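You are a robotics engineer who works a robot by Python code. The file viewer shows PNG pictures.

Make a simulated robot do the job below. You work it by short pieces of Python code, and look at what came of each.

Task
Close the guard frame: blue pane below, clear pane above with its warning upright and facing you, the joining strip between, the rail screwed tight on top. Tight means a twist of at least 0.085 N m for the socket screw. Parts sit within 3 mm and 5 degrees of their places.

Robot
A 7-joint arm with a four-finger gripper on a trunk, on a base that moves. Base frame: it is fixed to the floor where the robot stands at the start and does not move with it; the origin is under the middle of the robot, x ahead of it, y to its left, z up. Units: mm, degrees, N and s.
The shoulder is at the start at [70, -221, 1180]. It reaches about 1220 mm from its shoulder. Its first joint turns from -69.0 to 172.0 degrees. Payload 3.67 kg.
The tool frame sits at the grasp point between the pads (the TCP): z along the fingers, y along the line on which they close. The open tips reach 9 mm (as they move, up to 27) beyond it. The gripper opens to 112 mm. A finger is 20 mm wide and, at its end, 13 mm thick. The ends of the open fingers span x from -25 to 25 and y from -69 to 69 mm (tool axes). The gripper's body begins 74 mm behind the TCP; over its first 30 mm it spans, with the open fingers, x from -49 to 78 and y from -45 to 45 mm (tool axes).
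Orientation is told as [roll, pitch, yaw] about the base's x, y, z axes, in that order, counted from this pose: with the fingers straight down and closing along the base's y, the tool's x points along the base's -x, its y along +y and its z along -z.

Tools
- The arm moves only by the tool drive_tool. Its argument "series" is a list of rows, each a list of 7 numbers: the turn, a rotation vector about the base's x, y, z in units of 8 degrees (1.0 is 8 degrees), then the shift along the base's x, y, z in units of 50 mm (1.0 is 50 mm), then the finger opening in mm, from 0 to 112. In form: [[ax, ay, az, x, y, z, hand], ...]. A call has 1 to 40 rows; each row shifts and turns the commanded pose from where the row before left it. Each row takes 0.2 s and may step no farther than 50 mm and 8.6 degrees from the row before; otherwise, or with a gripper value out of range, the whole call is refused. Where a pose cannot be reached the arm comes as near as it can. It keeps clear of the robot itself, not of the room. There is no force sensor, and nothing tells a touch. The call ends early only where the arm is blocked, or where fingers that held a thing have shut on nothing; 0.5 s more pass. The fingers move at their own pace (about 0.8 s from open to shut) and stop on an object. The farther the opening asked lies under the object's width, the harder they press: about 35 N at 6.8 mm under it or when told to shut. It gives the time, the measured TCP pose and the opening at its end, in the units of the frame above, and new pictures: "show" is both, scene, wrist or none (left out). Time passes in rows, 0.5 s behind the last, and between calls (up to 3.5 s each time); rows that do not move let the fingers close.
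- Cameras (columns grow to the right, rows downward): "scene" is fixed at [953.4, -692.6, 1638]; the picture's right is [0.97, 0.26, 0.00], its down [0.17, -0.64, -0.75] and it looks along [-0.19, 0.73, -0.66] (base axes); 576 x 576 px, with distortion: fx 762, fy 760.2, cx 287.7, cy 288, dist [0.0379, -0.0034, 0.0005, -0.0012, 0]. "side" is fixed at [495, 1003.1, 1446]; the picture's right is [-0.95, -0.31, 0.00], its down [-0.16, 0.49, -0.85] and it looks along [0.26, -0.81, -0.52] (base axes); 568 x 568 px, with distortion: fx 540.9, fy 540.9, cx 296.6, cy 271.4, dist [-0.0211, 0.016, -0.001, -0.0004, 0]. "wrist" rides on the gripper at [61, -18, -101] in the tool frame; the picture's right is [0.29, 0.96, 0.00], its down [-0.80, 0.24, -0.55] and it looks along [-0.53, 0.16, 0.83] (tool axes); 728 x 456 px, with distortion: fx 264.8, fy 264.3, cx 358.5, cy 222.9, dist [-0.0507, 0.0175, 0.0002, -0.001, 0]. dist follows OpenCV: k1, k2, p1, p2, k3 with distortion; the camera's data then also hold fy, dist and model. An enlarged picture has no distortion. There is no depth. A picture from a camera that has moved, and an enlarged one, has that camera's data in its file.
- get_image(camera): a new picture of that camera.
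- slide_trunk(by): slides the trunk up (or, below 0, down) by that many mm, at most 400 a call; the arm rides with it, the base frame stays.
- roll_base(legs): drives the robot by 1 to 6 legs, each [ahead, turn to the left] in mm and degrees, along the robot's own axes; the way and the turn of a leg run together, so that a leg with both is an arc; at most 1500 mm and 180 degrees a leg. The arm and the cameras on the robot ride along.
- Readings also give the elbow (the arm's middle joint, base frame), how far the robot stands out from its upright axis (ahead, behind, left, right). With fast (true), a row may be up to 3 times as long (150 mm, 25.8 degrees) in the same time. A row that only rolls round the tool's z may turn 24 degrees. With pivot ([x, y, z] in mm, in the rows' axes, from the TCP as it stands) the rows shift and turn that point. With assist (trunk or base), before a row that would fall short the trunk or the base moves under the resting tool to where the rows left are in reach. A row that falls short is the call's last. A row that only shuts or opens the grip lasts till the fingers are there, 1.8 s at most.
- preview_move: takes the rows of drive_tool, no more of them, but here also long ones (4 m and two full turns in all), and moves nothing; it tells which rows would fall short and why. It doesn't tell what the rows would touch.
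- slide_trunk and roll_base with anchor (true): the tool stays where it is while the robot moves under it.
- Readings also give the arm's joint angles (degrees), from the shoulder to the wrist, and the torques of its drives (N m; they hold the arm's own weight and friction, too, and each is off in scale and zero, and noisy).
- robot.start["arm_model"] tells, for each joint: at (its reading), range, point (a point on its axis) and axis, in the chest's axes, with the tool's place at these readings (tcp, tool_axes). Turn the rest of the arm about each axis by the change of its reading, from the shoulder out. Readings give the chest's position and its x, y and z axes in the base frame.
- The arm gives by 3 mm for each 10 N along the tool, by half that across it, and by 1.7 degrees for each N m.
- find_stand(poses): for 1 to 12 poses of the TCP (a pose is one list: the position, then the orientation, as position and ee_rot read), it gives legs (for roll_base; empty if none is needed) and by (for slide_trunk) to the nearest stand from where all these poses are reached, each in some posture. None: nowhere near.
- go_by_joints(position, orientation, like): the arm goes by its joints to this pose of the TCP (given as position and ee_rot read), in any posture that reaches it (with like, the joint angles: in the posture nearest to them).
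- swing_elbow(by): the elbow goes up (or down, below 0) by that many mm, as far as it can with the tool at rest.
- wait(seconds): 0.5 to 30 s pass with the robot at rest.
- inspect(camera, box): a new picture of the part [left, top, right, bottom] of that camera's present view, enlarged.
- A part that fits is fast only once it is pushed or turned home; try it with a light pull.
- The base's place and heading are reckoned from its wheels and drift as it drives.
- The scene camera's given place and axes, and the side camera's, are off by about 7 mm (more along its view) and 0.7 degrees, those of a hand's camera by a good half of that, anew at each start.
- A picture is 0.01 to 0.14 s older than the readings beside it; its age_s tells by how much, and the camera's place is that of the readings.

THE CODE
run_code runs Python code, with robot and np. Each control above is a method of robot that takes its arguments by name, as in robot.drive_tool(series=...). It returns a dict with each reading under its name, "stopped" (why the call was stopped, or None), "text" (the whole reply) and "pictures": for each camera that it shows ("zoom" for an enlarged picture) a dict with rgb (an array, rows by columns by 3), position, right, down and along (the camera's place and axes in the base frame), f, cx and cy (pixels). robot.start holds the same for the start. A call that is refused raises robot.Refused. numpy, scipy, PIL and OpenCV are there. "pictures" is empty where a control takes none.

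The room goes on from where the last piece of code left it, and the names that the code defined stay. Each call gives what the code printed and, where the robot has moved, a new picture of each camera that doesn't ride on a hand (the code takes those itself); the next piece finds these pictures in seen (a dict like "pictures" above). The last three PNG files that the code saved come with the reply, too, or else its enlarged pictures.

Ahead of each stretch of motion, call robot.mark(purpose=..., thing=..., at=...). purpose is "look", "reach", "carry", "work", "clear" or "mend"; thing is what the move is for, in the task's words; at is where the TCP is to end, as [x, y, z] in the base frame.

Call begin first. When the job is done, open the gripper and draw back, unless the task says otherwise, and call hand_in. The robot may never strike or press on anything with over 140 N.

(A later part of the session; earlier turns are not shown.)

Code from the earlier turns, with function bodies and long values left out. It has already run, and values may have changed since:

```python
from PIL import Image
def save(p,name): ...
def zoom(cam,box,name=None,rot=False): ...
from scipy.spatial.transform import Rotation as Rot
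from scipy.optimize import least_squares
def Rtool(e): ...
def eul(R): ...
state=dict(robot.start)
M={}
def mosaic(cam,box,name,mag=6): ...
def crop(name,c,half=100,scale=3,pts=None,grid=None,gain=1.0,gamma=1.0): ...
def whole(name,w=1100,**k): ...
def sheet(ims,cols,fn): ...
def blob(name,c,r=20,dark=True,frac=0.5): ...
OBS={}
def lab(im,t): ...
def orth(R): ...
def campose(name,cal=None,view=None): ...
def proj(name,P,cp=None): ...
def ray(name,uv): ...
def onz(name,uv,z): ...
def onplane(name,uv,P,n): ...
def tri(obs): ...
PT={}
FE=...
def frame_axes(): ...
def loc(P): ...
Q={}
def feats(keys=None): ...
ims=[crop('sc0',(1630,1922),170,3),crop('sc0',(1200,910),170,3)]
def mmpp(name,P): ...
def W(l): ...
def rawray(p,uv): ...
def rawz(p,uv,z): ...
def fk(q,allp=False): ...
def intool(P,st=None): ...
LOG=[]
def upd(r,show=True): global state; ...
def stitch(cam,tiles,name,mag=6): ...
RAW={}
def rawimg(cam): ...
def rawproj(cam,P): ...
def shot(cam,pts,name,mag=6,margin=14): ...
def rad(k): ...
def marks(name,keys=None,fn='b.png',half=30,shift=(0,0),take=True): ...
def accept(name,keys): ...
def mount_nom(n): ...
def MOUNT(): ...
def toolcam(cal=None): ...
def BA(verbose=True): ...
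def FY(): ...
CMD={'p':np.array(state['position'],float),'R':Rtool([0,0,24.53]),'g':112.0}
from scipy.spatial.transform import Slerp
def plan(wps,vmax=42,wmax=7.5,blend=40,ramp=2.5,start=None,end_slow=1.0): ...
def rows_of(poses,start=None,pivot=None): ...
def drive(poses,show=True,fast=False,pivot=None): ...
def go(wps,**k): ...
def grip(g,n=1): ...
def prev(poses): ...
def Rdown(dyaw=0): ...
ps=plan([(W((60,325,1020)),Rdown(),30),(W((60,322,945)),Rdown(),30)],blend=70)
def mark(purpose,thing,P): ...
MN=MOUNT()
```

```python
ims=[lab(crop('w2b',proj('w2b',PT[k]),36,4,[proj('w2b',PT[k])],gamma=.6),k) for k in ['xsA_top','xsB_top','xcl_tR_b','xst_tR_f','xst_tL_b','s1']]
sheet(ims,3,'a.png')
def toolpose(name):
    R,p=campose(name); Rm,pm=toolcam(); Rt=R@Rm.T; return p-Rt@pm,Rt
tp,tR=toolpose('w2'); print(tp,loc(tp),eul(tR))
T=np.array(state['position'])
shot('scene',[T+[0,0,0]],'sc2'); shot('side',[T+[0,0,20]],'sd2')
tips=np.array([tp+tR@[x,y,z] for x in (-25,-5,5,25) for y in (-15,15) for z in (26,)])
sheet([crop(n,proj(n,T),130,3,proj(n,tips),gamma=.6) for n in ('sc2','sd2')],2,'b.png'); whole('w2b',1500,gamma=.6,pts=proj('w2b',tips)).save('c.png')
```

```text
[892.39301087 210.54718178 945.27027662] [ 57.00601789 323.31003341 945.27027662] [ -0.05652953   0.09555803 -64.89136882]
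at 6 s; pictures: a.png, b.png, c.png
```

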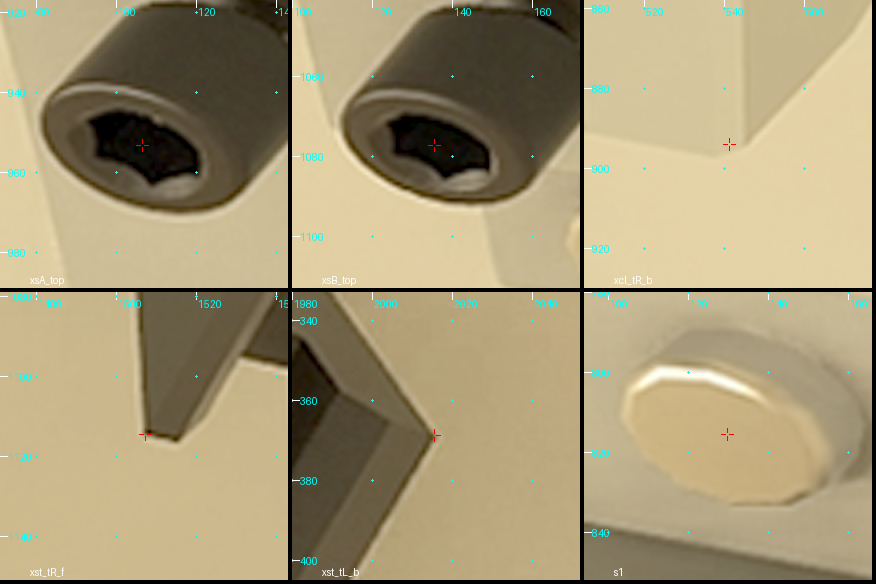

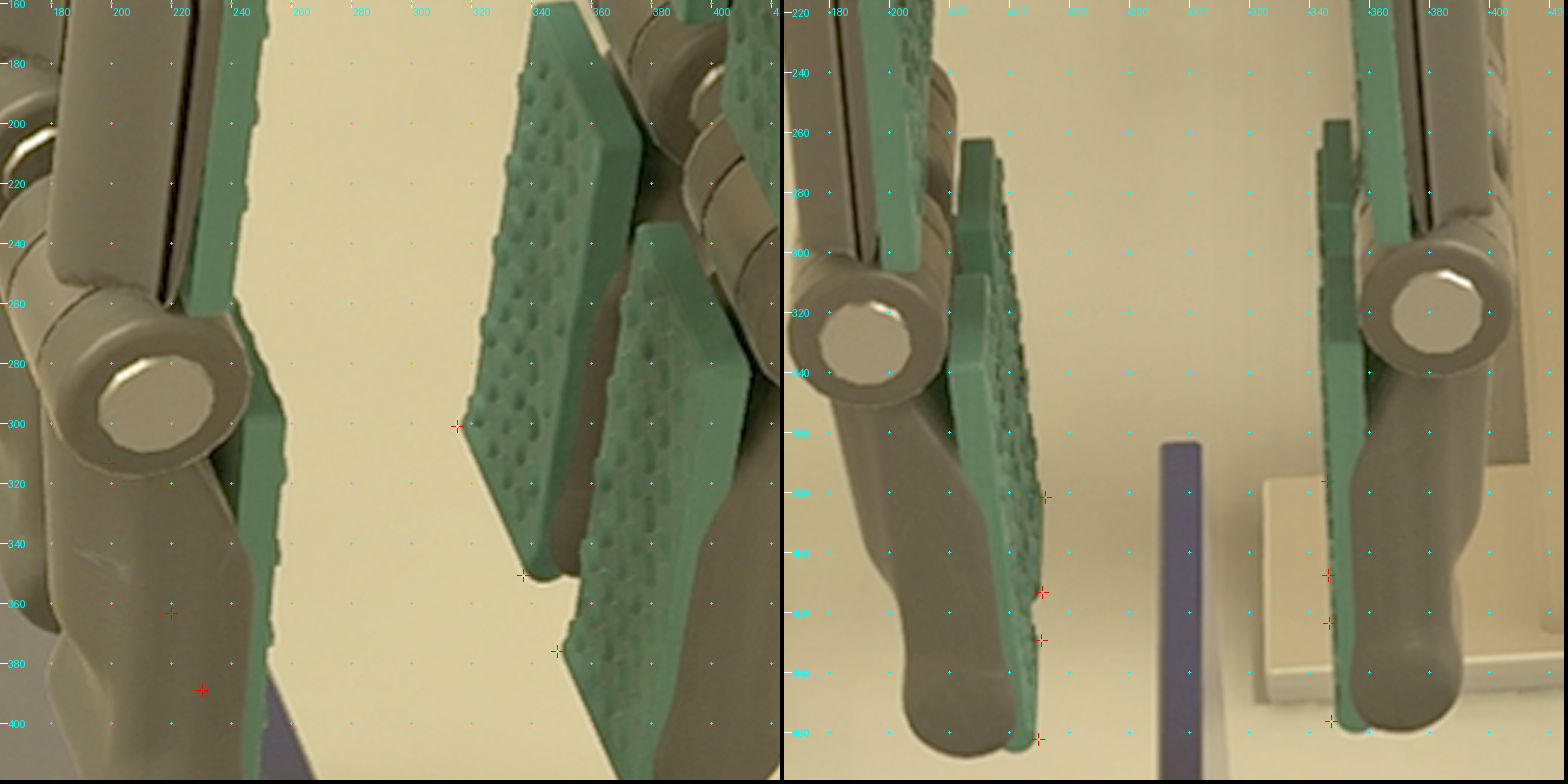

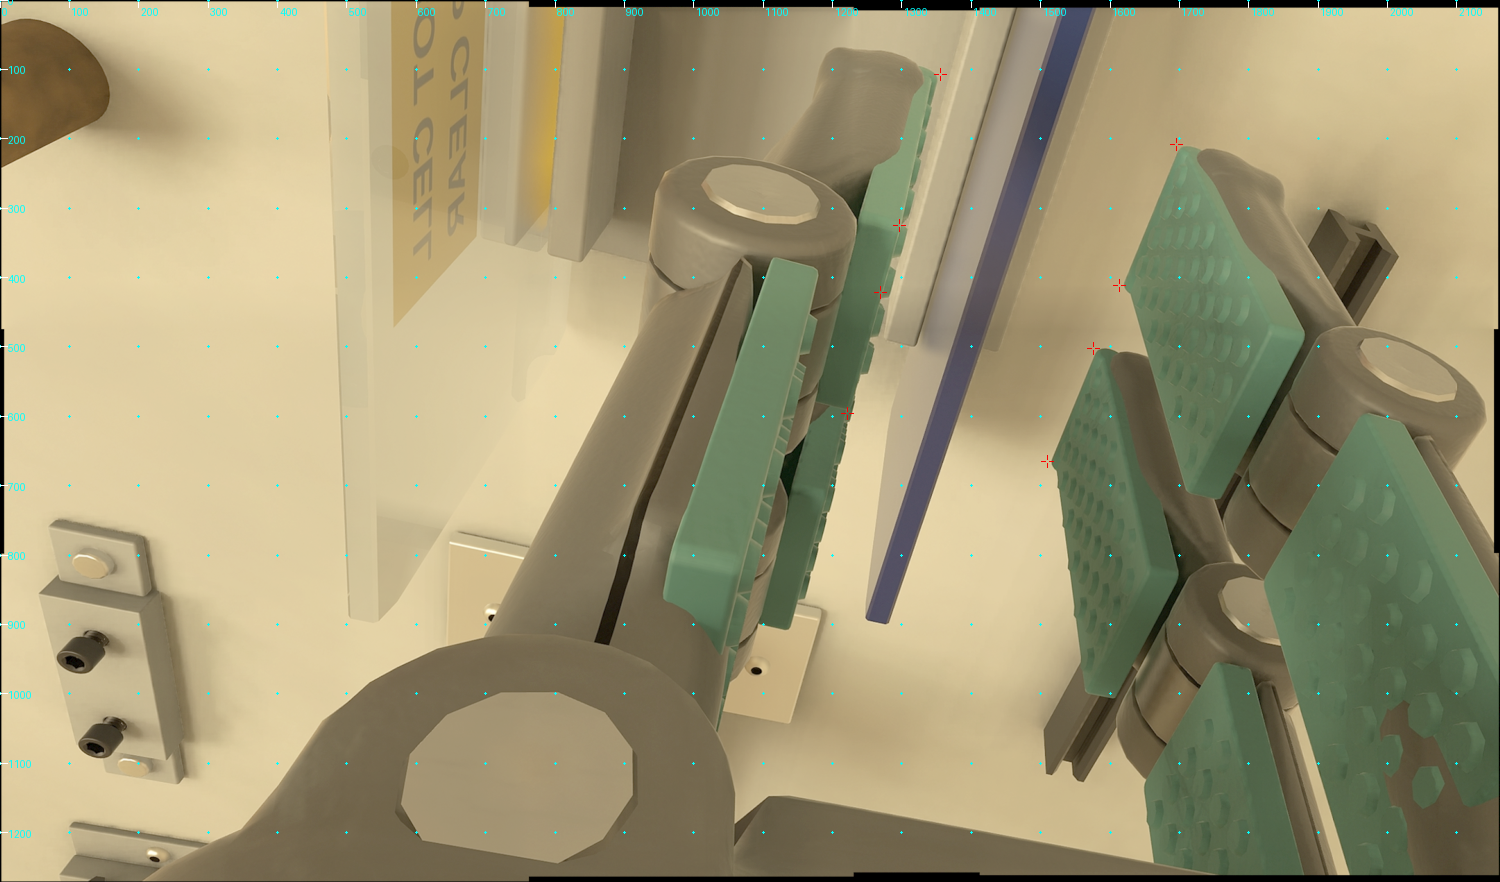

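```python
for k,uv in {'xsA_top':(105.3,954),'xsB_top':(134.6,1077.7),'xst_tR_f':(1507.3,1114.8),'xst_tL_b':(2015.5,368.5)}.items(): OBS[(k,'w2b')]=np.array(uv)
BA(False); feats(['bl'])
def sync(name):
    tp,tR=toolpose(name); print('true tool',loc(tp).round(2),(eul(tR)-[0,0,FY()-90]).round(2),'vs cmd',(loc(tp)-loc(CMD['p'])).round(2),np.degrees(Rot.from_matrix(tR@CMD['R'].T).as_rotvec()).round(2))
    CMD['p'],CMD['R']=tp,tR
sync('w2')
ub=(loc(Q['bl_tL_f'])[0]+loc(Q['bl_tL_b'])[0])/2; zb=Q['bl_tL_f'][2]
go([(W((ub,324.6,920)),Rdown(),24),(W((ub,324.6,zb-2)),Rdown(),20)],vmax=20,ramp=1.5)
marks('w3',keys=['fA1','fA2','k1','rk1','rk2','tb','tw','hA']); Image.fromarray(RAW['wrist']['rgb']).resize((1456,912),Image.BICUBIC).save('a.png')
```

```text
O [ 978.98 -106.03 1029.68] yaw 25.293 span 239.88 sd [0.7  0.71 0.88] ex [56.29  8.32] tipres 2.3
scene [-0.15 -1.33 -0.45] [24.5 -8.2  8.4]
side [-0.23 -0.8  -0.44] [16.4  5.1  1.7]
wrist [-0.37 -0.29  0.16] [-2. -1. -4.]
w0 [ 0.05 -0.04  0.95] [-5.17  6.38  0.16]
w1 [-0.01 -0.02  0.05] [-0.02  0.12 -0.04]
w2 [-0.03  0.07 -0.02] [ 0.02 -0.13 -0.12]
bl_tL_f [845.9 310.3 884.6] [0.02, 0.2, 0.21] [ 57.6 433.3 884.6]
bl_tL_b [850.3 312.3 884.6] [0.12, 0.26, 0.18] [ 62.4 433.2 884.6]
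bl_bL_f [846.1 310.5 805.1] [0.21, 0.21] [ 57.8 433.4 805.1]
bl_cL_f [844.7 313.3 813.4] [0.15, 0.15] [ 57.8 436.5 813.4]
true tool [ 56.96 323.23 945.29] [-0.05  0.1  -0.18] vs cmd [-2.28 -0.48  0.29] [ 0.07  0.09 -0.09]
t 7.3 pos [895.9, 213.2, 882.3] loc [ 61.3 324.1 882.3] rot [-0.1, 0.1, -64.9] grip 19.3 stopped None
  q [111.4, 32.9, 51.1, 98.9, 105.6, 61.8, -34.8] tau [53.07, -3.07, 23.86, -2.04, -0.1, -0.18, 0.02] elbow [788.2, -198.6, 1323.9]
  read-cmd [ 1.3  0.1 -0.3] [ 0.05  0.13 -0.19]
at 7 s; pictures: scene, side, b.png, a.png
```

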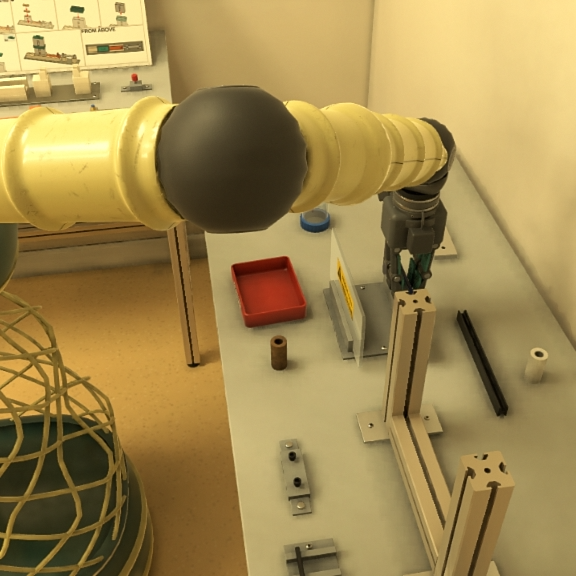

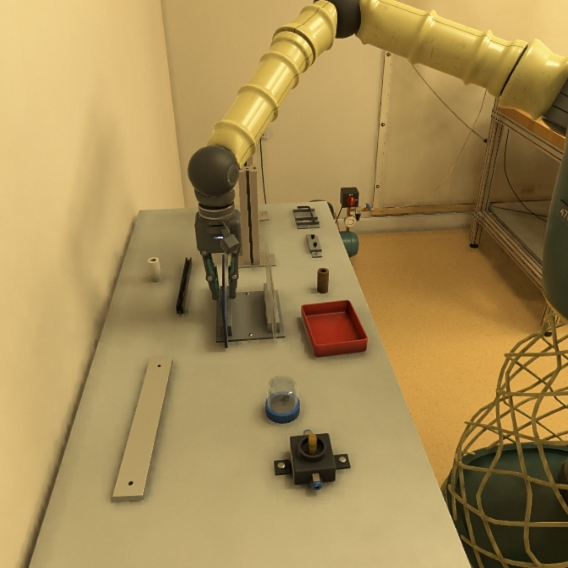

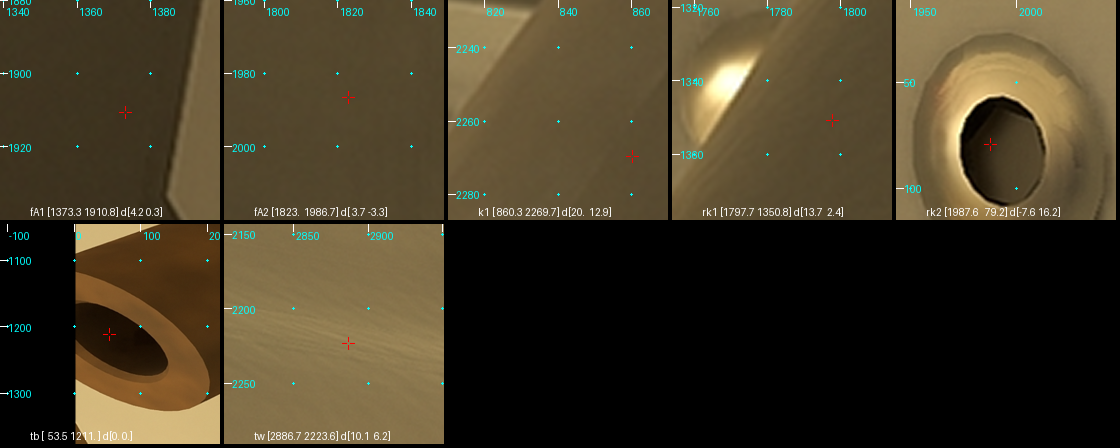

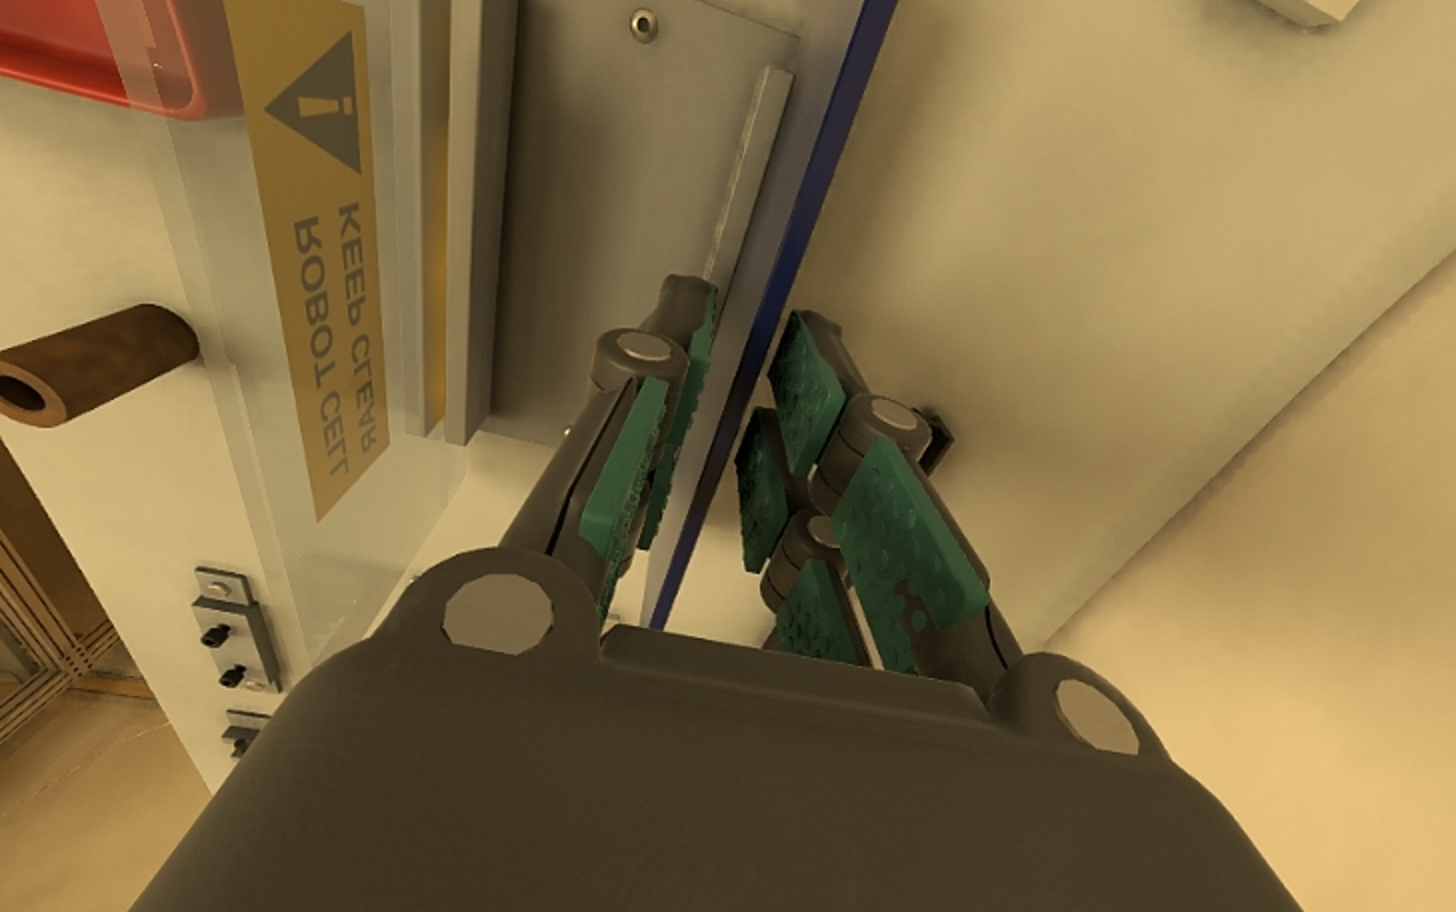

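```python
r=grip(0)
if 1<r['grip_width']<8:
    zt=PT['hA'][2]
    mark('carry','blue pane',W((0,-5,914)))
    ps=plan([(W((ub,324.6,925)),None,0),(W((ub-3,320,1140)),None,0),(W((0,-5,1140)),None,0),(W((0,-5,zt+77.6+6)),None,0)],blend=[10,70,22],ramp=3)
    drive(ps)
    ends=[W((0,s*105,zt+6)) for s in (1,-1)]+[W((0,s*105,zt+86)) for s in (1,-1)]
    shot('scene',ends,'sc4'); shot('side',ends,'sd4')
    marks('w4'); Image.fromarray(RAW['wrist']['rgb']).resize((1456,912),Image.BICUBIC).save('a.png')
    sheet([crop(n,proj(n,e),50,4,gamma=.7) for n in ('sc4','sd4') for e in ends],4,'c.png')
```

```text
t 7.9 pos [896.3, 213.1, 882.0] loc [ 61.6 323.9 882. ] rot [-0.1, 0.2, -64.9] grip 5.3 stopped None
  q [111.3, 32.9, 51.1, 98.9, 105.6, 61.8, -34.8] tau [52.33, -2.87, 23.69, -2.09, -0.01, -0.18, -0.1] elbow [787.9, -200.9, 1323.4]
  read-cmd [ 1.7  0.  -0.6] [ 0.14  0.18 -0.19]
t 12.6 pos [981.7, -106.4, 1115.5] loc [   2.3   -1.5 1115.5] rot [-0.1, 0.2, -64.9] grip 5.3 stopped None
  q [134.1, 62.9, 49.5, 98.6, 108.4, 87.7, -62.1] tau [37.77, -22.0, 26.69, -2.7, -0.1, -0.13, -0.01] elbow [666.6, -471.8, 1345.9]
  read-cmd [0.6 4.2 2.2] [ 0.14  0.18 -0.19]
at 13 s; pictures: scene, side, b.png, a.png, c.png
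```

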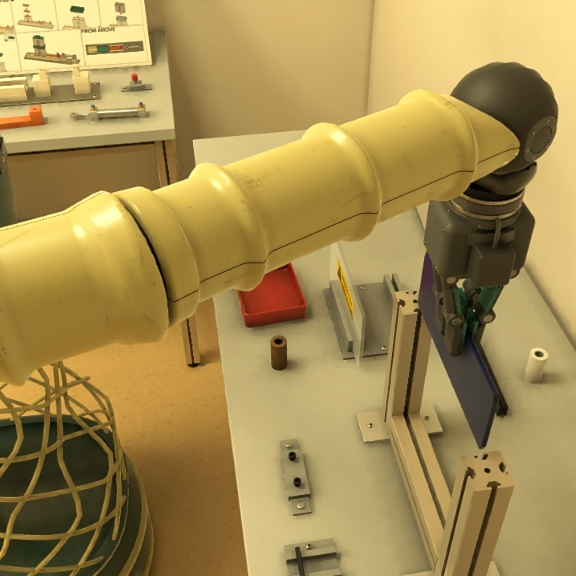

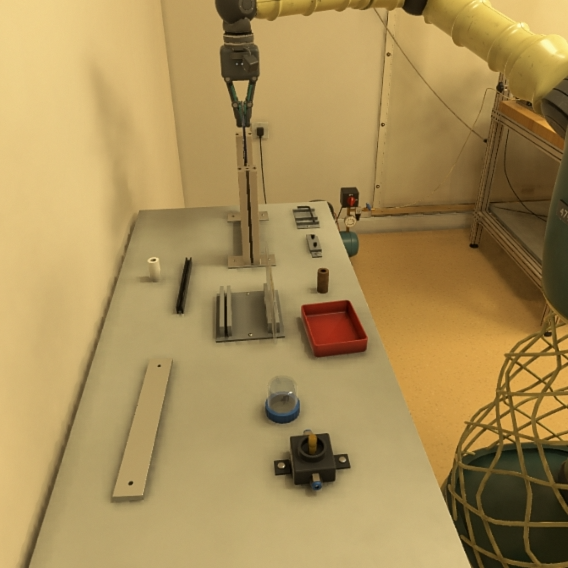

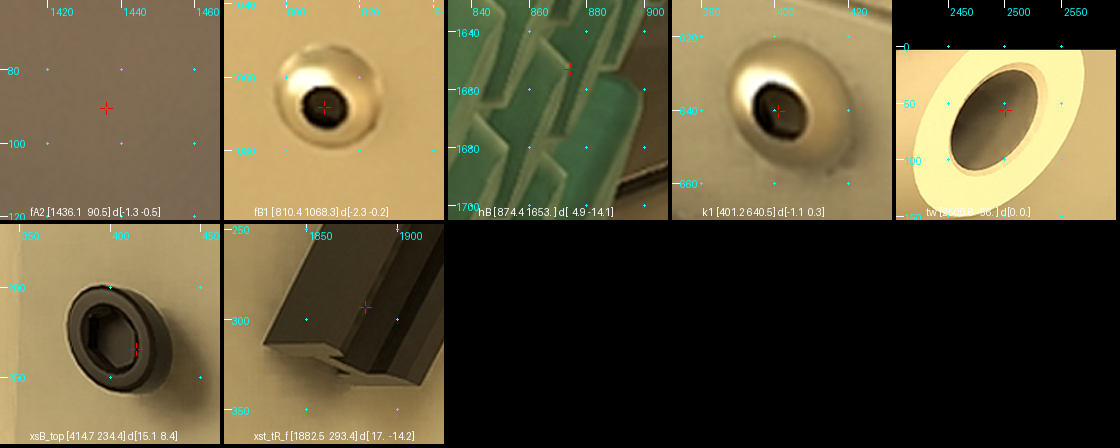

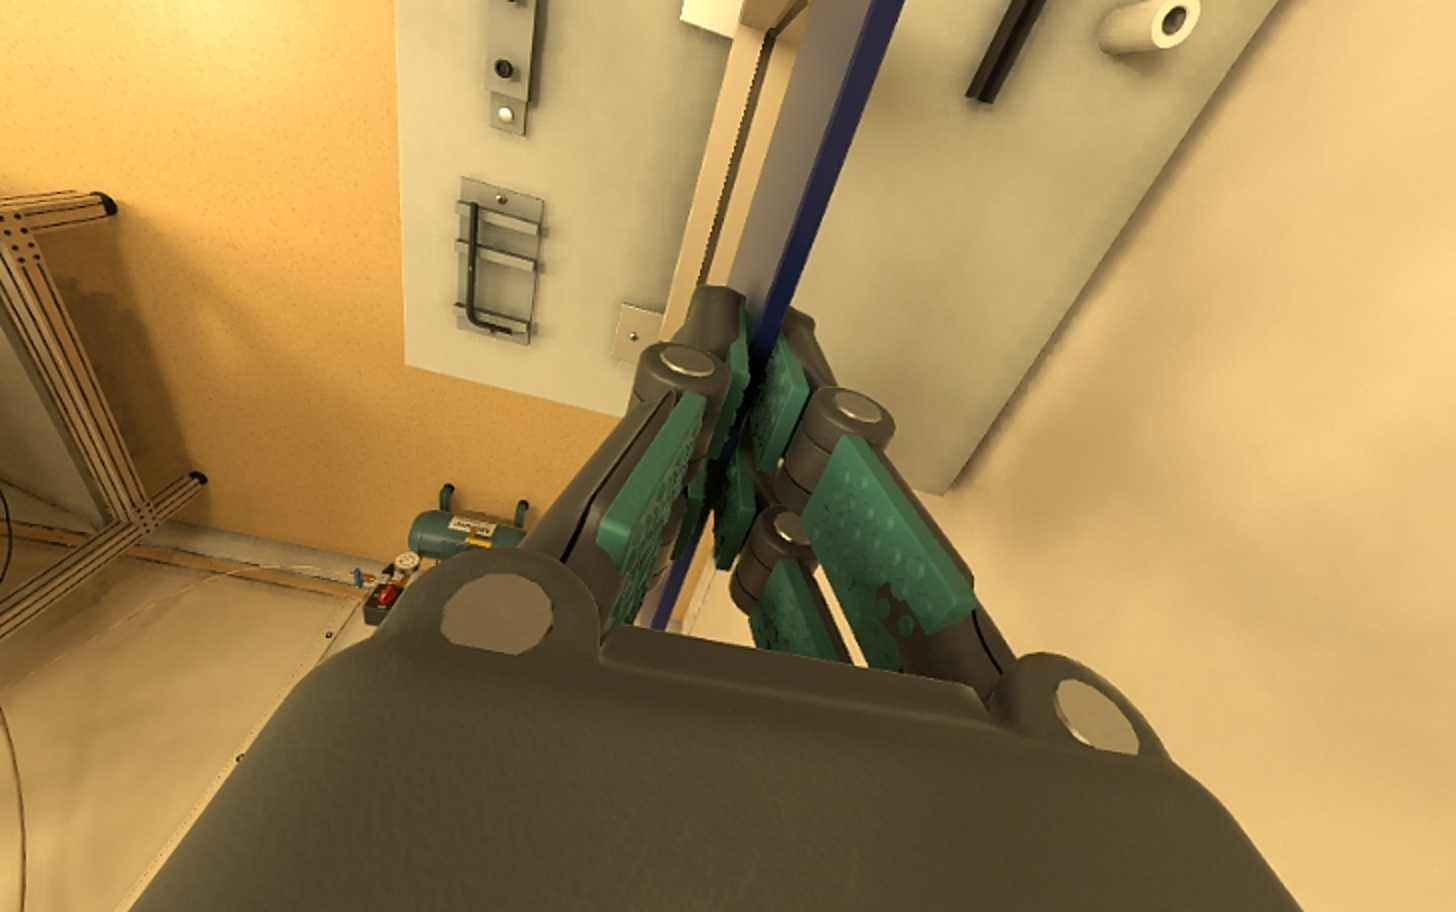

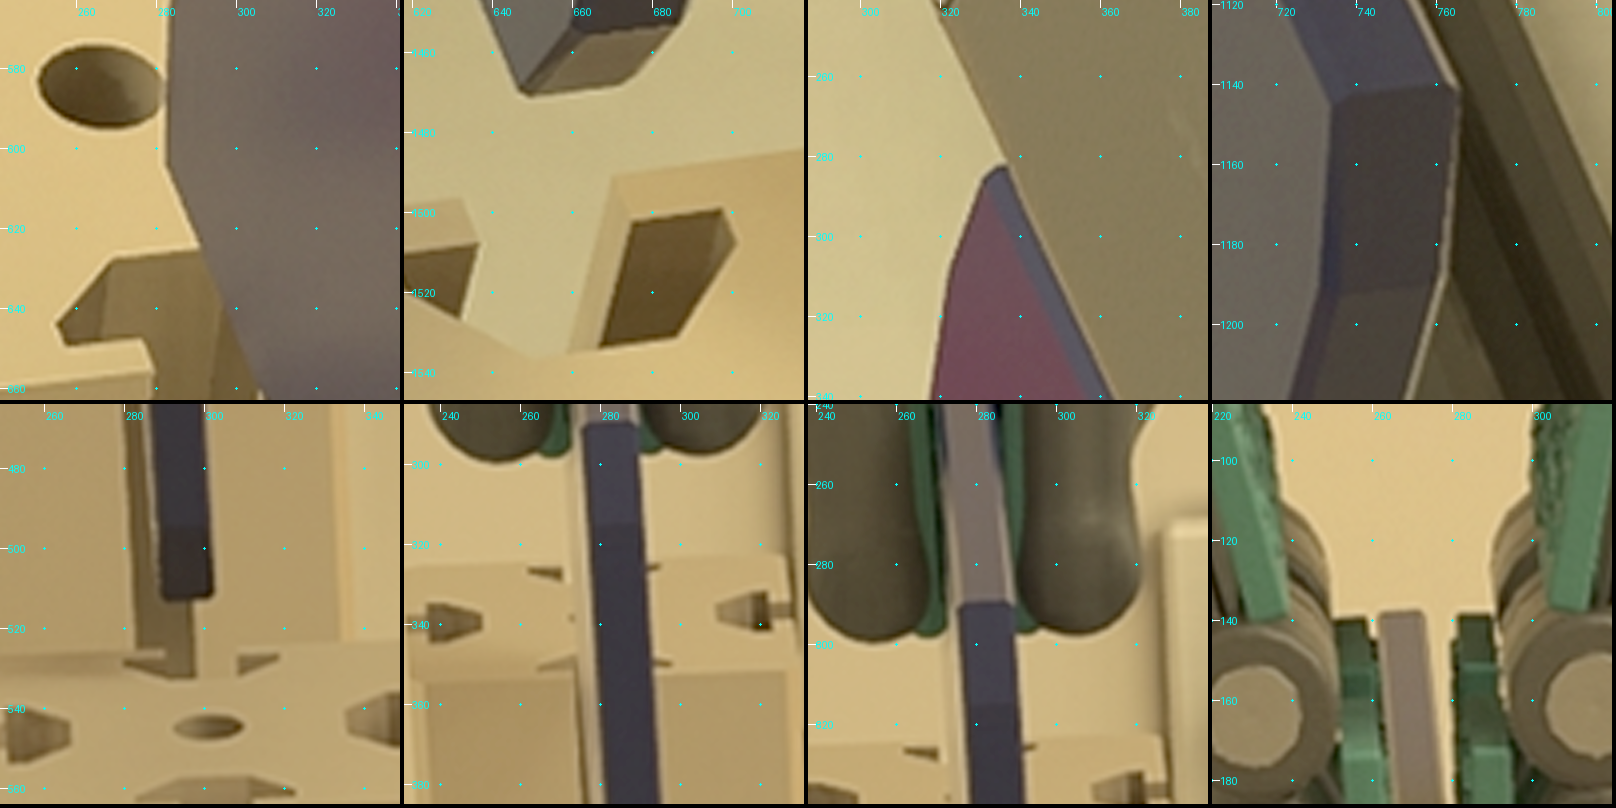

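```python
def fitpose(obs,c0,R0_=None,verbose=True):
    """obs: list of (view, model point, uv). pose in frame coordinates"""
    O,u,v=frame_axes(); B=np.c_[u,v,[0,0,1.]]; R0_=np.eye(3) if R0_ is None else R0_
    def world(x,p): return W(x[3:])+B@(Rot.from_rotvec(x[:3]).as_matrix()@R0_@np.array(p,float))
    def res(x): return np.concatenate([proj(n,world(x,p))-uv for n,p,uv in obs])
    s=least_squares(res,np.r_[0,0,0,c0],x_scale=[1e-3]*3+[1]*3,loss='soft_l1')
    if verbose: print('centre',s.x[3:].round(2),'rot(u,v,z)',np.degrees(s.x[:3]).round(2),'res',np.linalg.norm(res(s.x).reshape(-1,2),axis=1).round(1))
    return W(s.x[3:]),B@Rot.from_rotvec(s.x[:3]).as_matrix()@R0_
def PM(code,h):
    c={'t':h,'u':h-8.1,'l':-h+8.1,'b':-h}[code[0]]; b=(103.7 if code[0] in 'tb' else 106.8)*(1 if code[1]=='L' else -1)
    return (-2.47 if code[2]=='f' else 2.47,b,c)
ob={'sc4':{'tLf':(331,284.5),'tRf':(733.5,1143.5),'tRb':(765.5,1140),'uRf':(731,1193),'uRb':(763,1189),'bRf':(647,1471.5),'bRb':(675,1468),'lRf':(660,1454),'lRb':(688,1450.5),'lLf':(282.5,604)},
'sd4':{'tLb':(275,289.5),'tLf':(289.5,289),'bLb':(289,513.2),'bLf':(302.5,512.6),'tRb':(261.5,137.5),'tRf':(273,137.2)}}
Pc,Rc=fitpose([(n,PM(k,39.8),np.array(uv)) for n,d in ob.items() for k,uv in d.items()],(0,0,1075))
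for k in ['bLf','bLb','bRf','bRb','tLf','tRf']: print(k,loc(Pc+Rc@PM(k,39.8)).round(2))
accept('w4','fB1 k1'); OBS[('xsB_top','w4')]=np.array([400.8,229]); OBS[('tw','w4')]=np.array([2490.5,64.5])
BA(False); tp,tR=toolpose('w4'); print(loc(tp),eul(tR)-[0,0,FY()-90],'pane in tool',(Pc-tp)@tR)
sheet([crop('sd4',(275,220),(100,120),4,gamma=.6)],1,'a.png')
```

```text
centre [   0.98    3.14 1076.54] rot(u,v,z) [-0.17  0.55 -0.28] res [ 1.8  0.9  1.3  1.2  1.3  1.6  0.5  1.9  2.8 40.5  1.4  1.3  0.5  0.7  0.9  1.7]
bLf [  -1.37  106.73 1036.46]
bLb [   3.57  106.71 1036.41]
bRf [  -2.38 -100.66 1037.06]
bRb [   2.56 -100.69 1037.02]
tLf [  -0.6   106.96 1116.06]
tRf [  -1.62 -100.43 1116.66]
O [ 978.79 -106.23 1029.17] yaw 25.268 span 239.93 sd [0.55 0.57 0.85] ex [56.3   8.32] tipres 2.4
scene [-0.14 -1.33 -0.43] [24.1 -7.6  8.6]
side [-0.24 -0.77 -0.44] [16.   5.3  1.8]
wrist [-0.32 -0.27  0.16] [-2.1 -0.9 -4. ]
w0 [ 0.06 -0.06  0.91] [-5.22  6.33  0.02]
w1 [ 0.01 -0.02  0.02] [ 0.04  0.14 -0.08]
w2 [-0.06  0.09 -0.06] [-0.02 -0.27 -0.49]
w4 [0.05 0.03 0.09] [-0.02  0.11  0.56]
[   1.48267349   -1.63431962 1113.77885982] [-0.20509684  0.08918707 -0.15147746] pane in tool [ 4.81282473 -0.13730724 37.25028499]
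at 13 s; pictures: a.png
```

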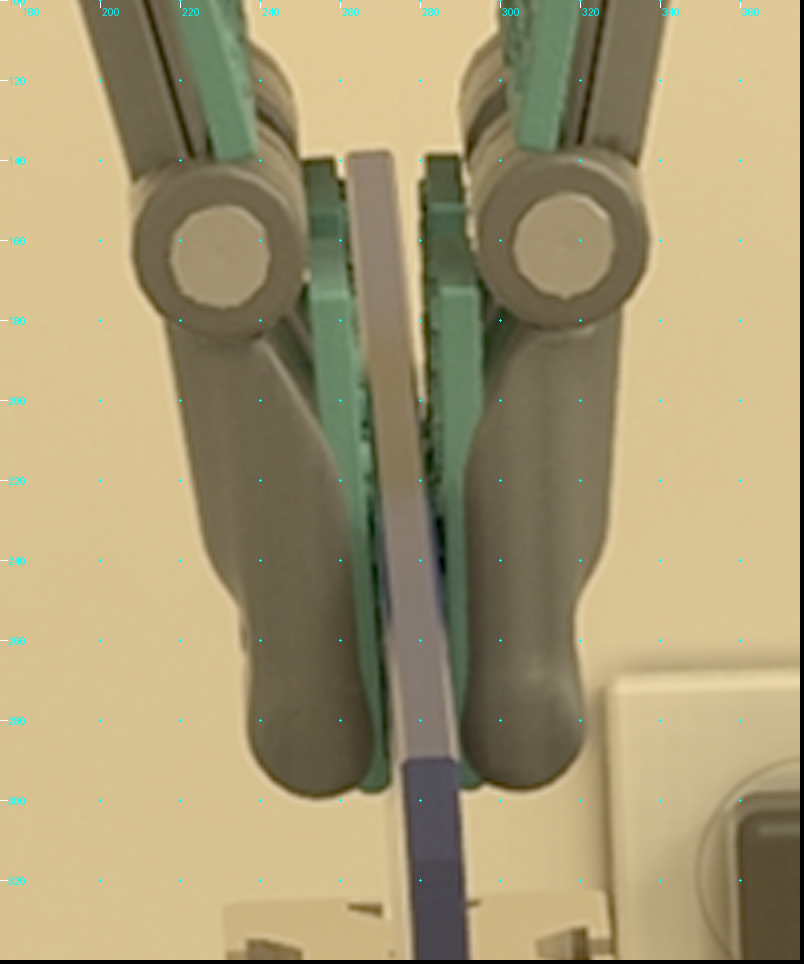

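```python
ob['sc4']['bLf']=ob['sc4'].pop('lLf')
Pc,Rc=fitpose([(n,PM(k,39.8),np.array(uv)) for n,d in ob.items() for k,uv in d.items()],(0,0,1075))
def Bf():
    O,u,v=frame_axes(); return np.c_[u,v,[0,0,1.]]
def target_for(Pc,Rc,Pd,Rd):
    D=Rd@Rc.T; return Pd+D@(CMD['p']-Pc),D@CMD['R']
sync('w4'); zt=PT['hA'][2]
p,R=target_for(Pc,Rc,W((0,0,zt+39.8+2)),Bf())
print(loc(p),eul(R))
go([(p,R,0)],vmax=5,ramp=1)
def paneshots(tag,h,zb,fn='c.png'):
    ks=['bL','bR','tL','tR']; ends=[W((0,s*103.7,z)) for z in (zb,zb+2*h) for s in (1,-1)]
    shot('scene',ends,'sc'+tag); shot('side',ends,'sd'+tag)
    c=W((0,0,zb+h)); 
    sheet([lab(crop(n,proj(n,e),32,6,proj(n,np.array([c+Bf()@PM(k+s,h) for s in 'fb'])),gamma=.7),n+k) for n in ('sc'+tag,'sd'+tag) for k,e in zip(ks,ends)],4,fn)
paneshots('5',39.8,zt+2)
```

```text
centre [   1.03    3.23 1076.07] rot(u,v,z) [-0.06  0.53 -0.27] res [2.7 0.6 1.  1.4 1.5 1.8 1.1 1.5 2.5 0.3 0.9 0.8 0.2 0.4 0.5 1.4]
true tool [   1.48   -1.63 1113.78] [-0.21  0.09 -0.15] vs cmd [1.23 3.27 0.49] [-0.01  0.22 -0.18]
[   0.13173828   -4.90703206 1108.69334598] [  0.32298766   0.14947778 -64.6130115 ]
t 13.7 pos [981.3, -112.8, 1109.0] loc [  -0.5   -7.  1109. ] rot [0.3, 0.0, -64.4] grip 5.3 stopped None
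  q [134.1, 63.6, 49.3, 99.1, 107.7, 87.2, -62.7] tau [37.22, -22.71, 27.33, -3.18, -0.01, -0.19, -0.04] elbow [661.2, -474.5, 1340.4]
  read-cmd [ 0.3 -2.2  0.3] [-0.14 -0.04  0.21]
at 14 s; pictures: scene, side, c.png
```

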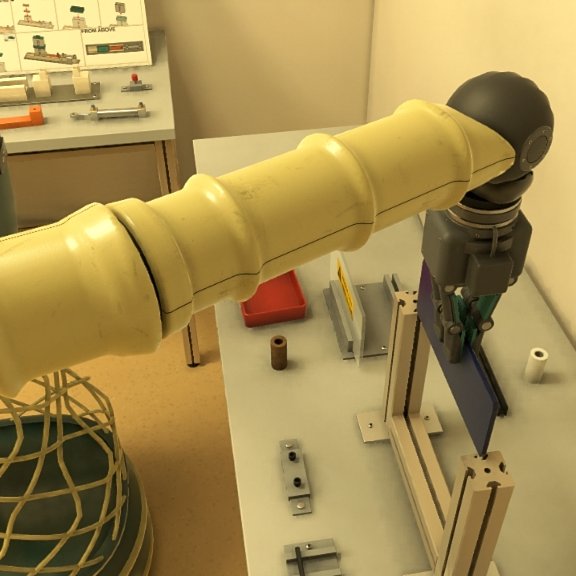

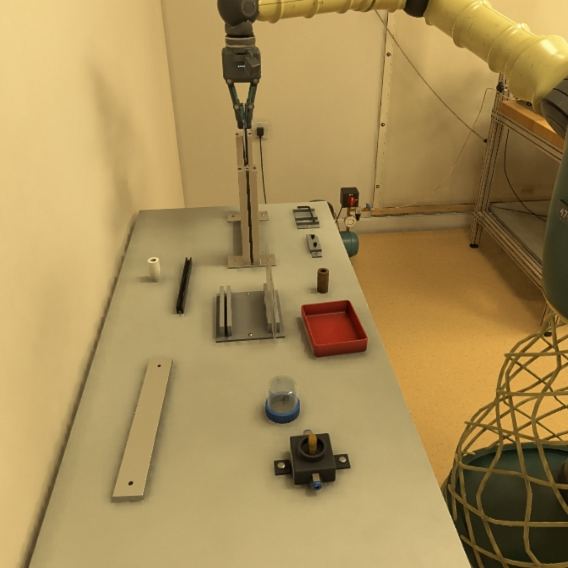

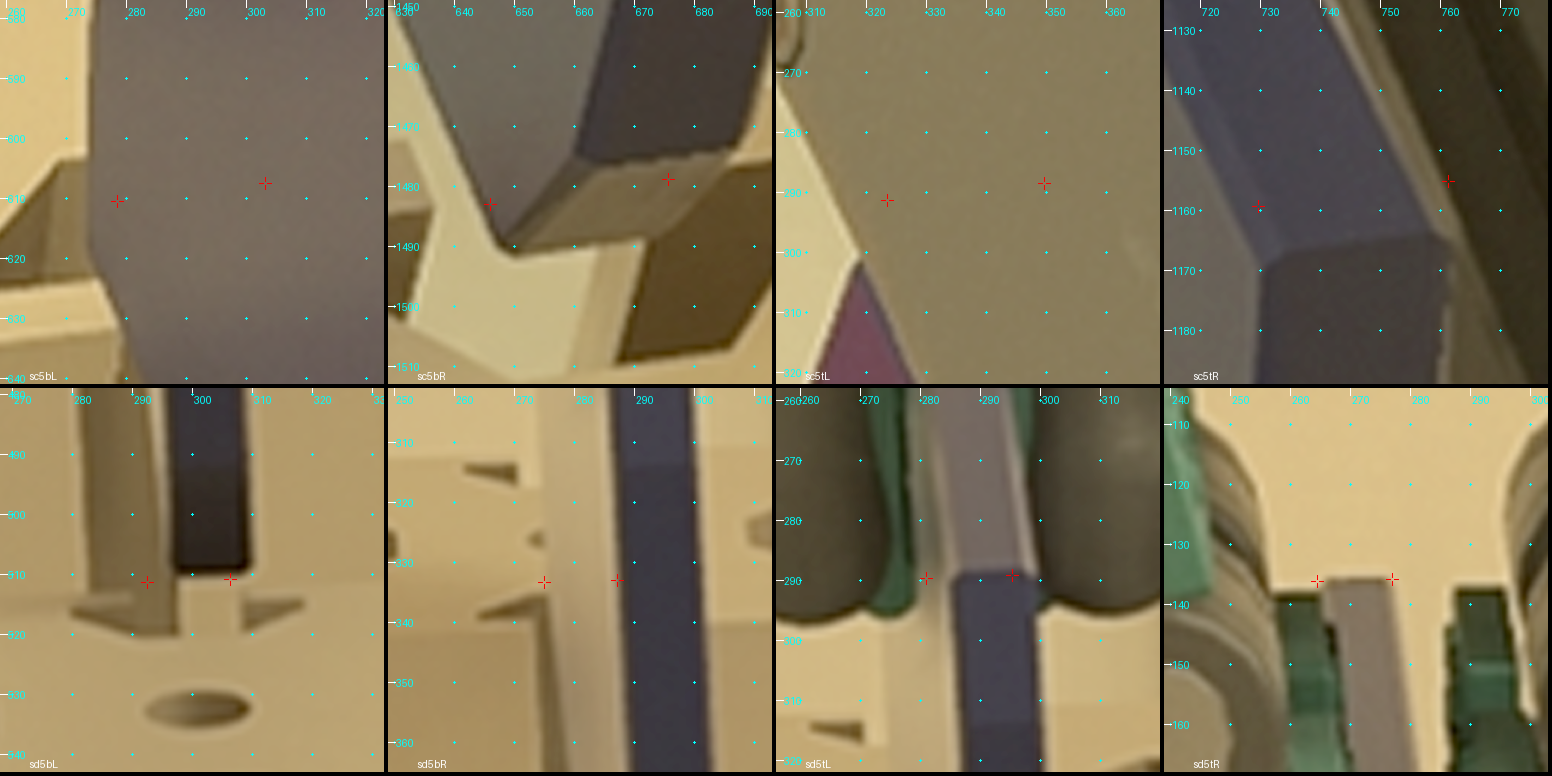

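```python
ob={'sc5':{'bLf':(273.2,617.5),'bRf':(648,1491.5),'lRf':(659.5,1475.7),'lRb':(688,1472),'tLf':(319,300.5),'tRf':(729.5,1167.7),'tRb':(762,1163.5)},
'sd5':{'bLb':(296,510.5),'bLf':(310,510),'tLb':(285,288.5),'tLf':(299.3,288),'tRb':(265,135.8),'tRf':(277,135.4)}}
def panefit(ob,h,c0):
    Pc,Rc=fitpose([(n,PM(k,h),np.array(uv)) for n,d in ob.items() for k,uv in d.items()],c0)
    for k in ['bL','bR']: print(k,loc(Pc+Rc@((np.array(PM(k+'f',h))+PM(k+'b',h))/2)).round(2))
    return Pc,Rc
Pc,Rc=panefit(ob,39.8,(0,0,1071))
for s in LOG: 
    P,Rt=fk(s['joint angles']); A=np.array(s['chest axes']).T; Pw=np.array(s['chest position'])+A@P
    print(s['time'],'fk',loc(Pw).round(1),eul(A@Rt).round(2),'read',loc(np.array(s['position'])).round(1),s['ee_rot'],s['chest position'],s['robot x, y, heading'],s['chest axes'][2])
```

```text
centre [  -0.95   -1.41 1070.79] rot(u,v,z) [-0.03  0.12  0.23] res [0.3 2.7 1.1 2.  2.5 0.4 0.3 0.5 0.4 0.8 0.7 0.7 1.1]
bL [  -1.45  102.27 1030.94]
bR [  -0.63 -105.13 1031.04]
1.9 fk [-233.8  706.7 1148.4] [-0.    0.06 24.58] read [-233.5  705.4 1147.3] [-0.1, 0.2, 24.6] [136.8, 29.3, 1180.5] [137.2, 29.5, 24.5] [0.0007, 0.0006, 1.0]
5.9 fk [ 56.2 322.7 945.7] [ -0.     0.01 -64.82] read [ 56.5 322.8 945.2] [0.0, 0.1, -64.9] [136.2, 26.8, 1180.0] [136.7, 29.3, 24.5] [0.0003, -0.0003, 1.0]
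7.3 fk [ 60.7 324.9 883.8] [ -0.05   0.05 -64.79] read [ 61.4 324.2 882.3] [-0.1, 0.1, -64.9] [136.2, 26.8, 1180.0] [136.7, 29.3, 24.5] [0.0003, -0.0003, 1.0]
7.9 fk [ 60.3 324.9 882.6] [ -0.16   0.05 -64.78] read [ 61.7 324.  882. ] [-0.1, 0.2, -64.9] [136.3, 26.8, 1180.0] [136.7, 29.3, 24.5] [0.0004, -0.0003, 1.0]
12.6 fk [   1.1   -2.9 1114.1] [ -0.18   0.03 -64.91] read [   2.6   -1.4 1115.5] [-0.1, 0.2, -64.9] [136.5, 26.5, 1180.0] [136.7, 29.3, 24.5] [0.0006, -0.0005, 1.0]
13.7 fk [  -0.9   -6.8 1108.9] [  0.27   0.02 -64.37] read [  -0.5   -7.  1109. ] [0.3, 0.0, -64.4] [136.6, 26.4, 1180.0] [136.7, 29.3, 24.5] [0.0006, -0.0006, 1.0]
at 14 s; pictures: none, as the robot has not moved
```

```python
def nudge(d=(0,0,0),rot=(0,0,0),about=None,n=1,g=None,show=True):
    B=Bf(); D=Rot.from_rotvec(B@np.radians(rot)).as_matrix(); c=CMD['p'] if about is None else about
    ps=[]
    for i in range(1,n+1):
        Di=Rot.from_rotvec(B@np.radians(rot)*i/n).as_matrix()
        ps.append((c+Di@(CMD['p']-c)+B@np.array(d,float)*i/n,Di@CMD['R'],CMD['g'] if g is None else g))
    return drive(ps,show)
nudge((0.8,1.1,-0.8),(0,0,-0.18),about=Pc)
paneshots('6',39.8,zt+1)
```

```text
t 14.4 pos [983.7, -111.1, 1109.1] loc [   2.4   -6.5 1109.1] rot [0.3, 0.0, -64.4] grip 5.3 stopped None
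  q [133.9, 63.4, 49.3, 98.9, 107.7, 87.0, -62.8] tau [38.7, -21.75, 26.67, -2.59, -0.1, -0.1, -0.04] elbow [663.9, -469.9, 1340.8]
  read-cmd [ 2.4 -1.8  1.2] [-0.14 -0.04  0.39]
at 14 s; pictures: scene, side, c.png
```

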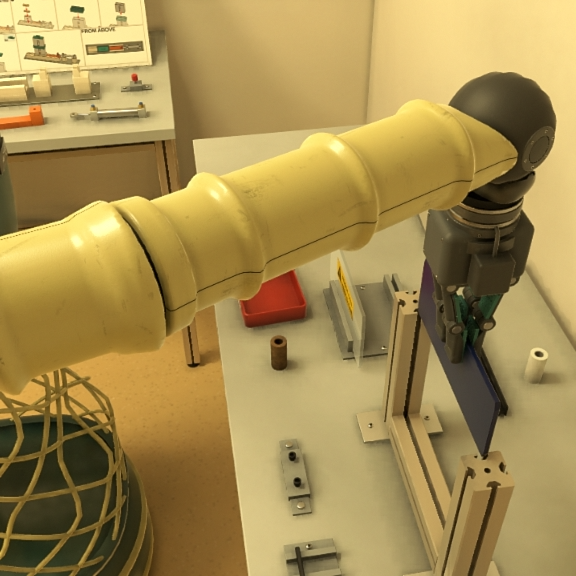

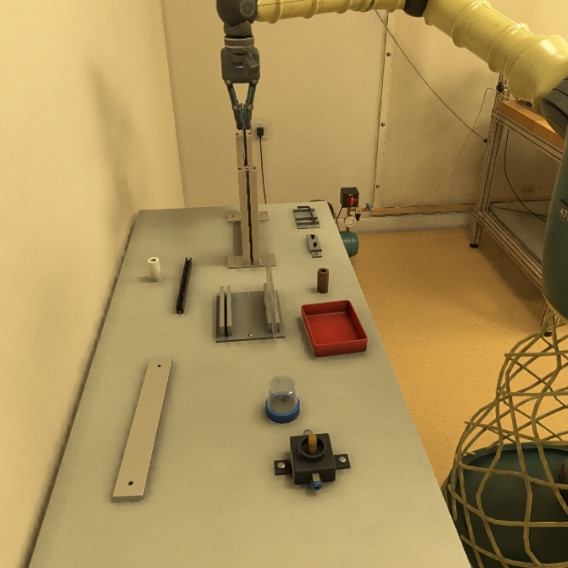

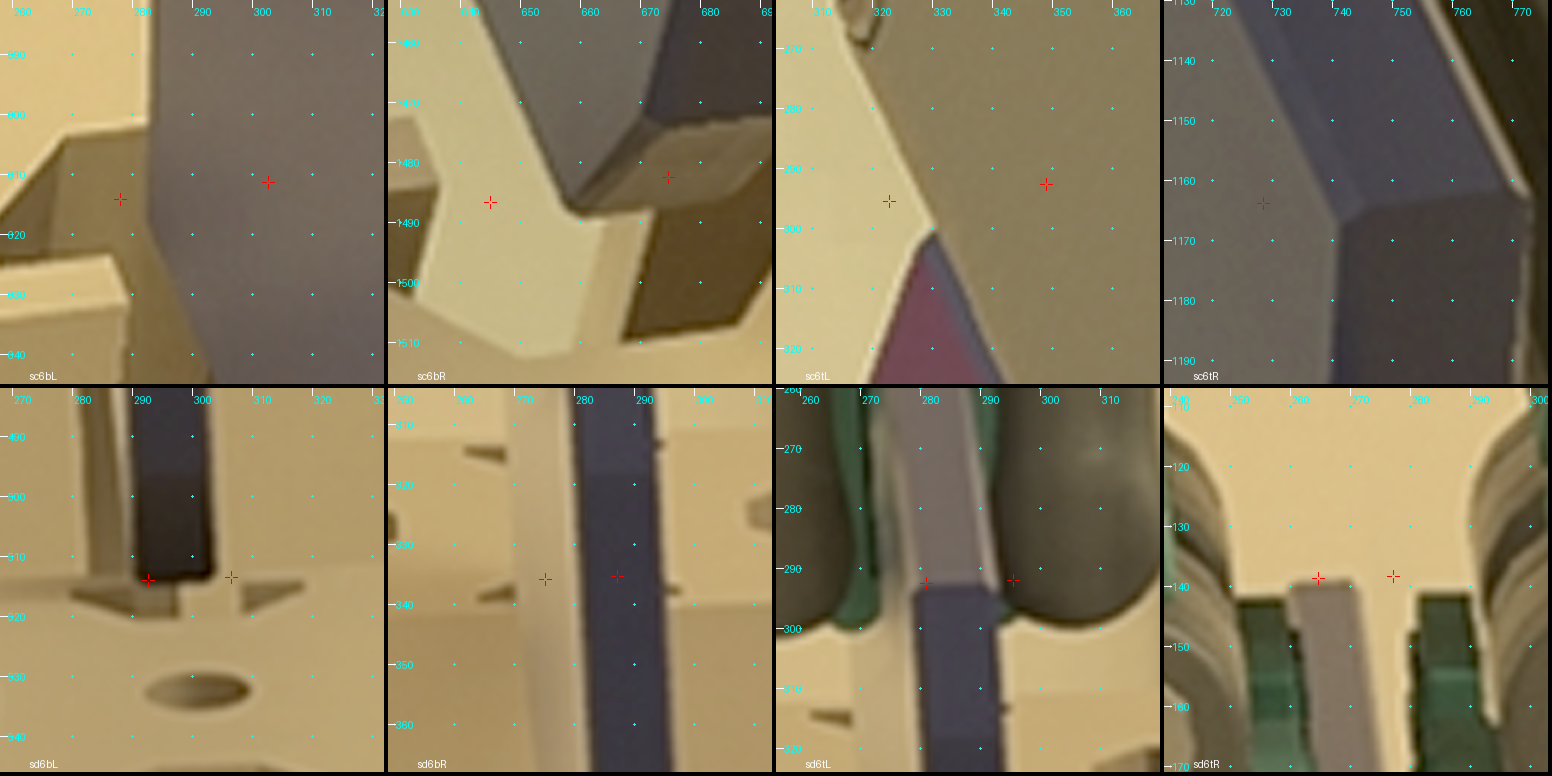

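```python
ob={'sc6':{'bLf':(282.3,618),'bRf':(658.5,1489.7),'lRf':(670.3,1474.5),'tLf':(329,301),'tRf':(740.7,1166),'tRb':(773.2,1161.8)},
'sd6':{'bLb':(290,514.6),'bLf':(304,514.1),'tLb':(278.3,293),'tLf':(292.8,292.5),'tRb':(259.3,139.3),'tRf':(271.5,138.8)}}
Pc,Rc=panefit(ob,39.8,(0,0,1071))
def jac(q,st=None):
    st=state if st is None else st
    P,Rt,pts,axs=fk(q,True); A=Bf().T@np.array(st['chest axes']).T
    return np.vstack([A@np.cross(axs,P-pts).T*np.pi/180,A@axs.T])   # mm/deg, deg/deg in frame axes
J=jac(state['joint angles']); print(J.round(2))
print('expected dq',(np.linalg.pinv(J)@[0.8,1.1,-0.8,0,0,-0.18]).round(3),'seen',np.array(LOG[-1]['joint angles'])-LOG[-2]['joint angles'])
print('expected dq',(np.linalg.pinv(J)@[-1.35,-3.28,-5.1,0.06,-0.53,0.27]).round(3),'seen',np.array(LOG[-2]['joint angles'])-LOG[-3]['joint angles'])
print('null',np.linalg.svd(J)[2][-1].round(2))
print(state['text'])
print([a for a in dir(robot) if not a.startswith('_')])
```

```text
centre [   1.33   -0.65 1069.66] rot(u,v,z) [-0.07  0.09  0.24] res [0.7 1.9 1.3 1.9 0.9 0.1 0.4 0.3 0.6 0.6 0.8 1.1]
bL [   0.83  103.   1029.72]
bR [   1.7  -104.4  1029.99]
[[ 1.26 -3.31  2.56 -4.37 -1.79 -3.43 -0.  ]
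 [-0.02 -7.17  3.85  6.93  3.42 -1.79 -0.  ]
 [11.21 -3.1   8.59 -2.6  -0.01 -0.02 -0.  ]
 [-0.01  0.69  0.31 -0.1   0.89 -0.46  0.01]
 [-1.   -0.01 -0.9   0.29  0.46  0.89 -0.  ]
 [-0.   -0.72  0.31  0.95 -0.05 -0.   -1.  ]]
expected dq [-0.108 -0.131 -0.006 -0.023  0.028 -0.137  0.25 ] seen [-0.2 -0.2  0.  -0.2  0.  -0.2 -0.1]
expected dq [-0.055  0.658 -0.148  0.458 -0.661 -0.61  -0.322] seen [ 0.   0.7 -0.2  0.5 -0.7 -0.5 -0.6]
null [-0.51  0.2   0.73 -0.   -0.26  0.31  0.1 ]
time: 14.4
position: [983.7, -111.1, 1109.1]
ee_rot: [0.3, 0.0, -64.4]
grip_width: 5.3
joint angles: [133.9, 63.4, 49.3, 98.9, 107.7, 87.0, -62.8]
joint torques: [38.7, -21.75, 26.67, -2.59, -0.1, -0.1, -0.04]
elbow: [663.9, -469.9, 1340.8]
joints allow a turn about the tool's z of: [270.0, -110.0]
trunk travel left (down, up): [-628.0, 212.0]
robot x, y, heading: [136.7, 29.3, 24.5]
stands out: [765.0, 280.0, 300.0, 767.0]
chest position: [136.5, 26.5, 1180.0]
chest axes: [[0.9096, 0.4154, -0.0003], [-0.4154, 0.9096, 0.0007], [0.0006, -0.0005, 1.0]]
['Refused', 'start']
at 14 s; pictures: none, as the robot has not moved
```

```python
def rel(steps,about=None,show=True,g=None):
    """steps: list of (du,dv,dz,ru,rv,rz) per row in frame axes"""
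    B=Bf(); p,R=CMD['p'].copy(),CMD['R'].copy(); c=p.copy() if about is None else np.array(about,float); ps=[]
    for s in steps:
        s=np.r_[s,np.zeros(6-len(s))]; D=Rot.from_rotvec(B@np.radians(s[3:])).as_matrix(); d=B@s[:3]
        p=c+D@(p-c)+d; R=D@R; c=c+d; ps.append((p,R,CMD['g'] if g is None else g))
    return drive(ps,show)
rel([(-0.6,0.3,-0.4,0,0,-0.15),(-0.4,0.1,-0.8,0,0,-0.08),(-0.15,0,-0.9),(0,0,-0.9)],about=Pc)
paneshots('7',39.8,zt-2.3)
```

```text
t 15.3 pos [981.6, -111.0, 1105.9] loc [   0.5   -5.5 1105.9] rot [0.2, 0.2, -65.0] grip 5.3 stopped None
  q [133.9, 63.6, 49.2, 99.2, 107.6, 86.8, -62.1] tau [37.3, -21.8, 27.13, -2.8, -0.12, -0.22, 0.01] elbow [662.0, -475.0, 1340.7]
  read-cmd [ 1.6 -1.6  1. ] [-0.01  0.13  0.02]
at 15 s; pictures: scene, side, c.png
```

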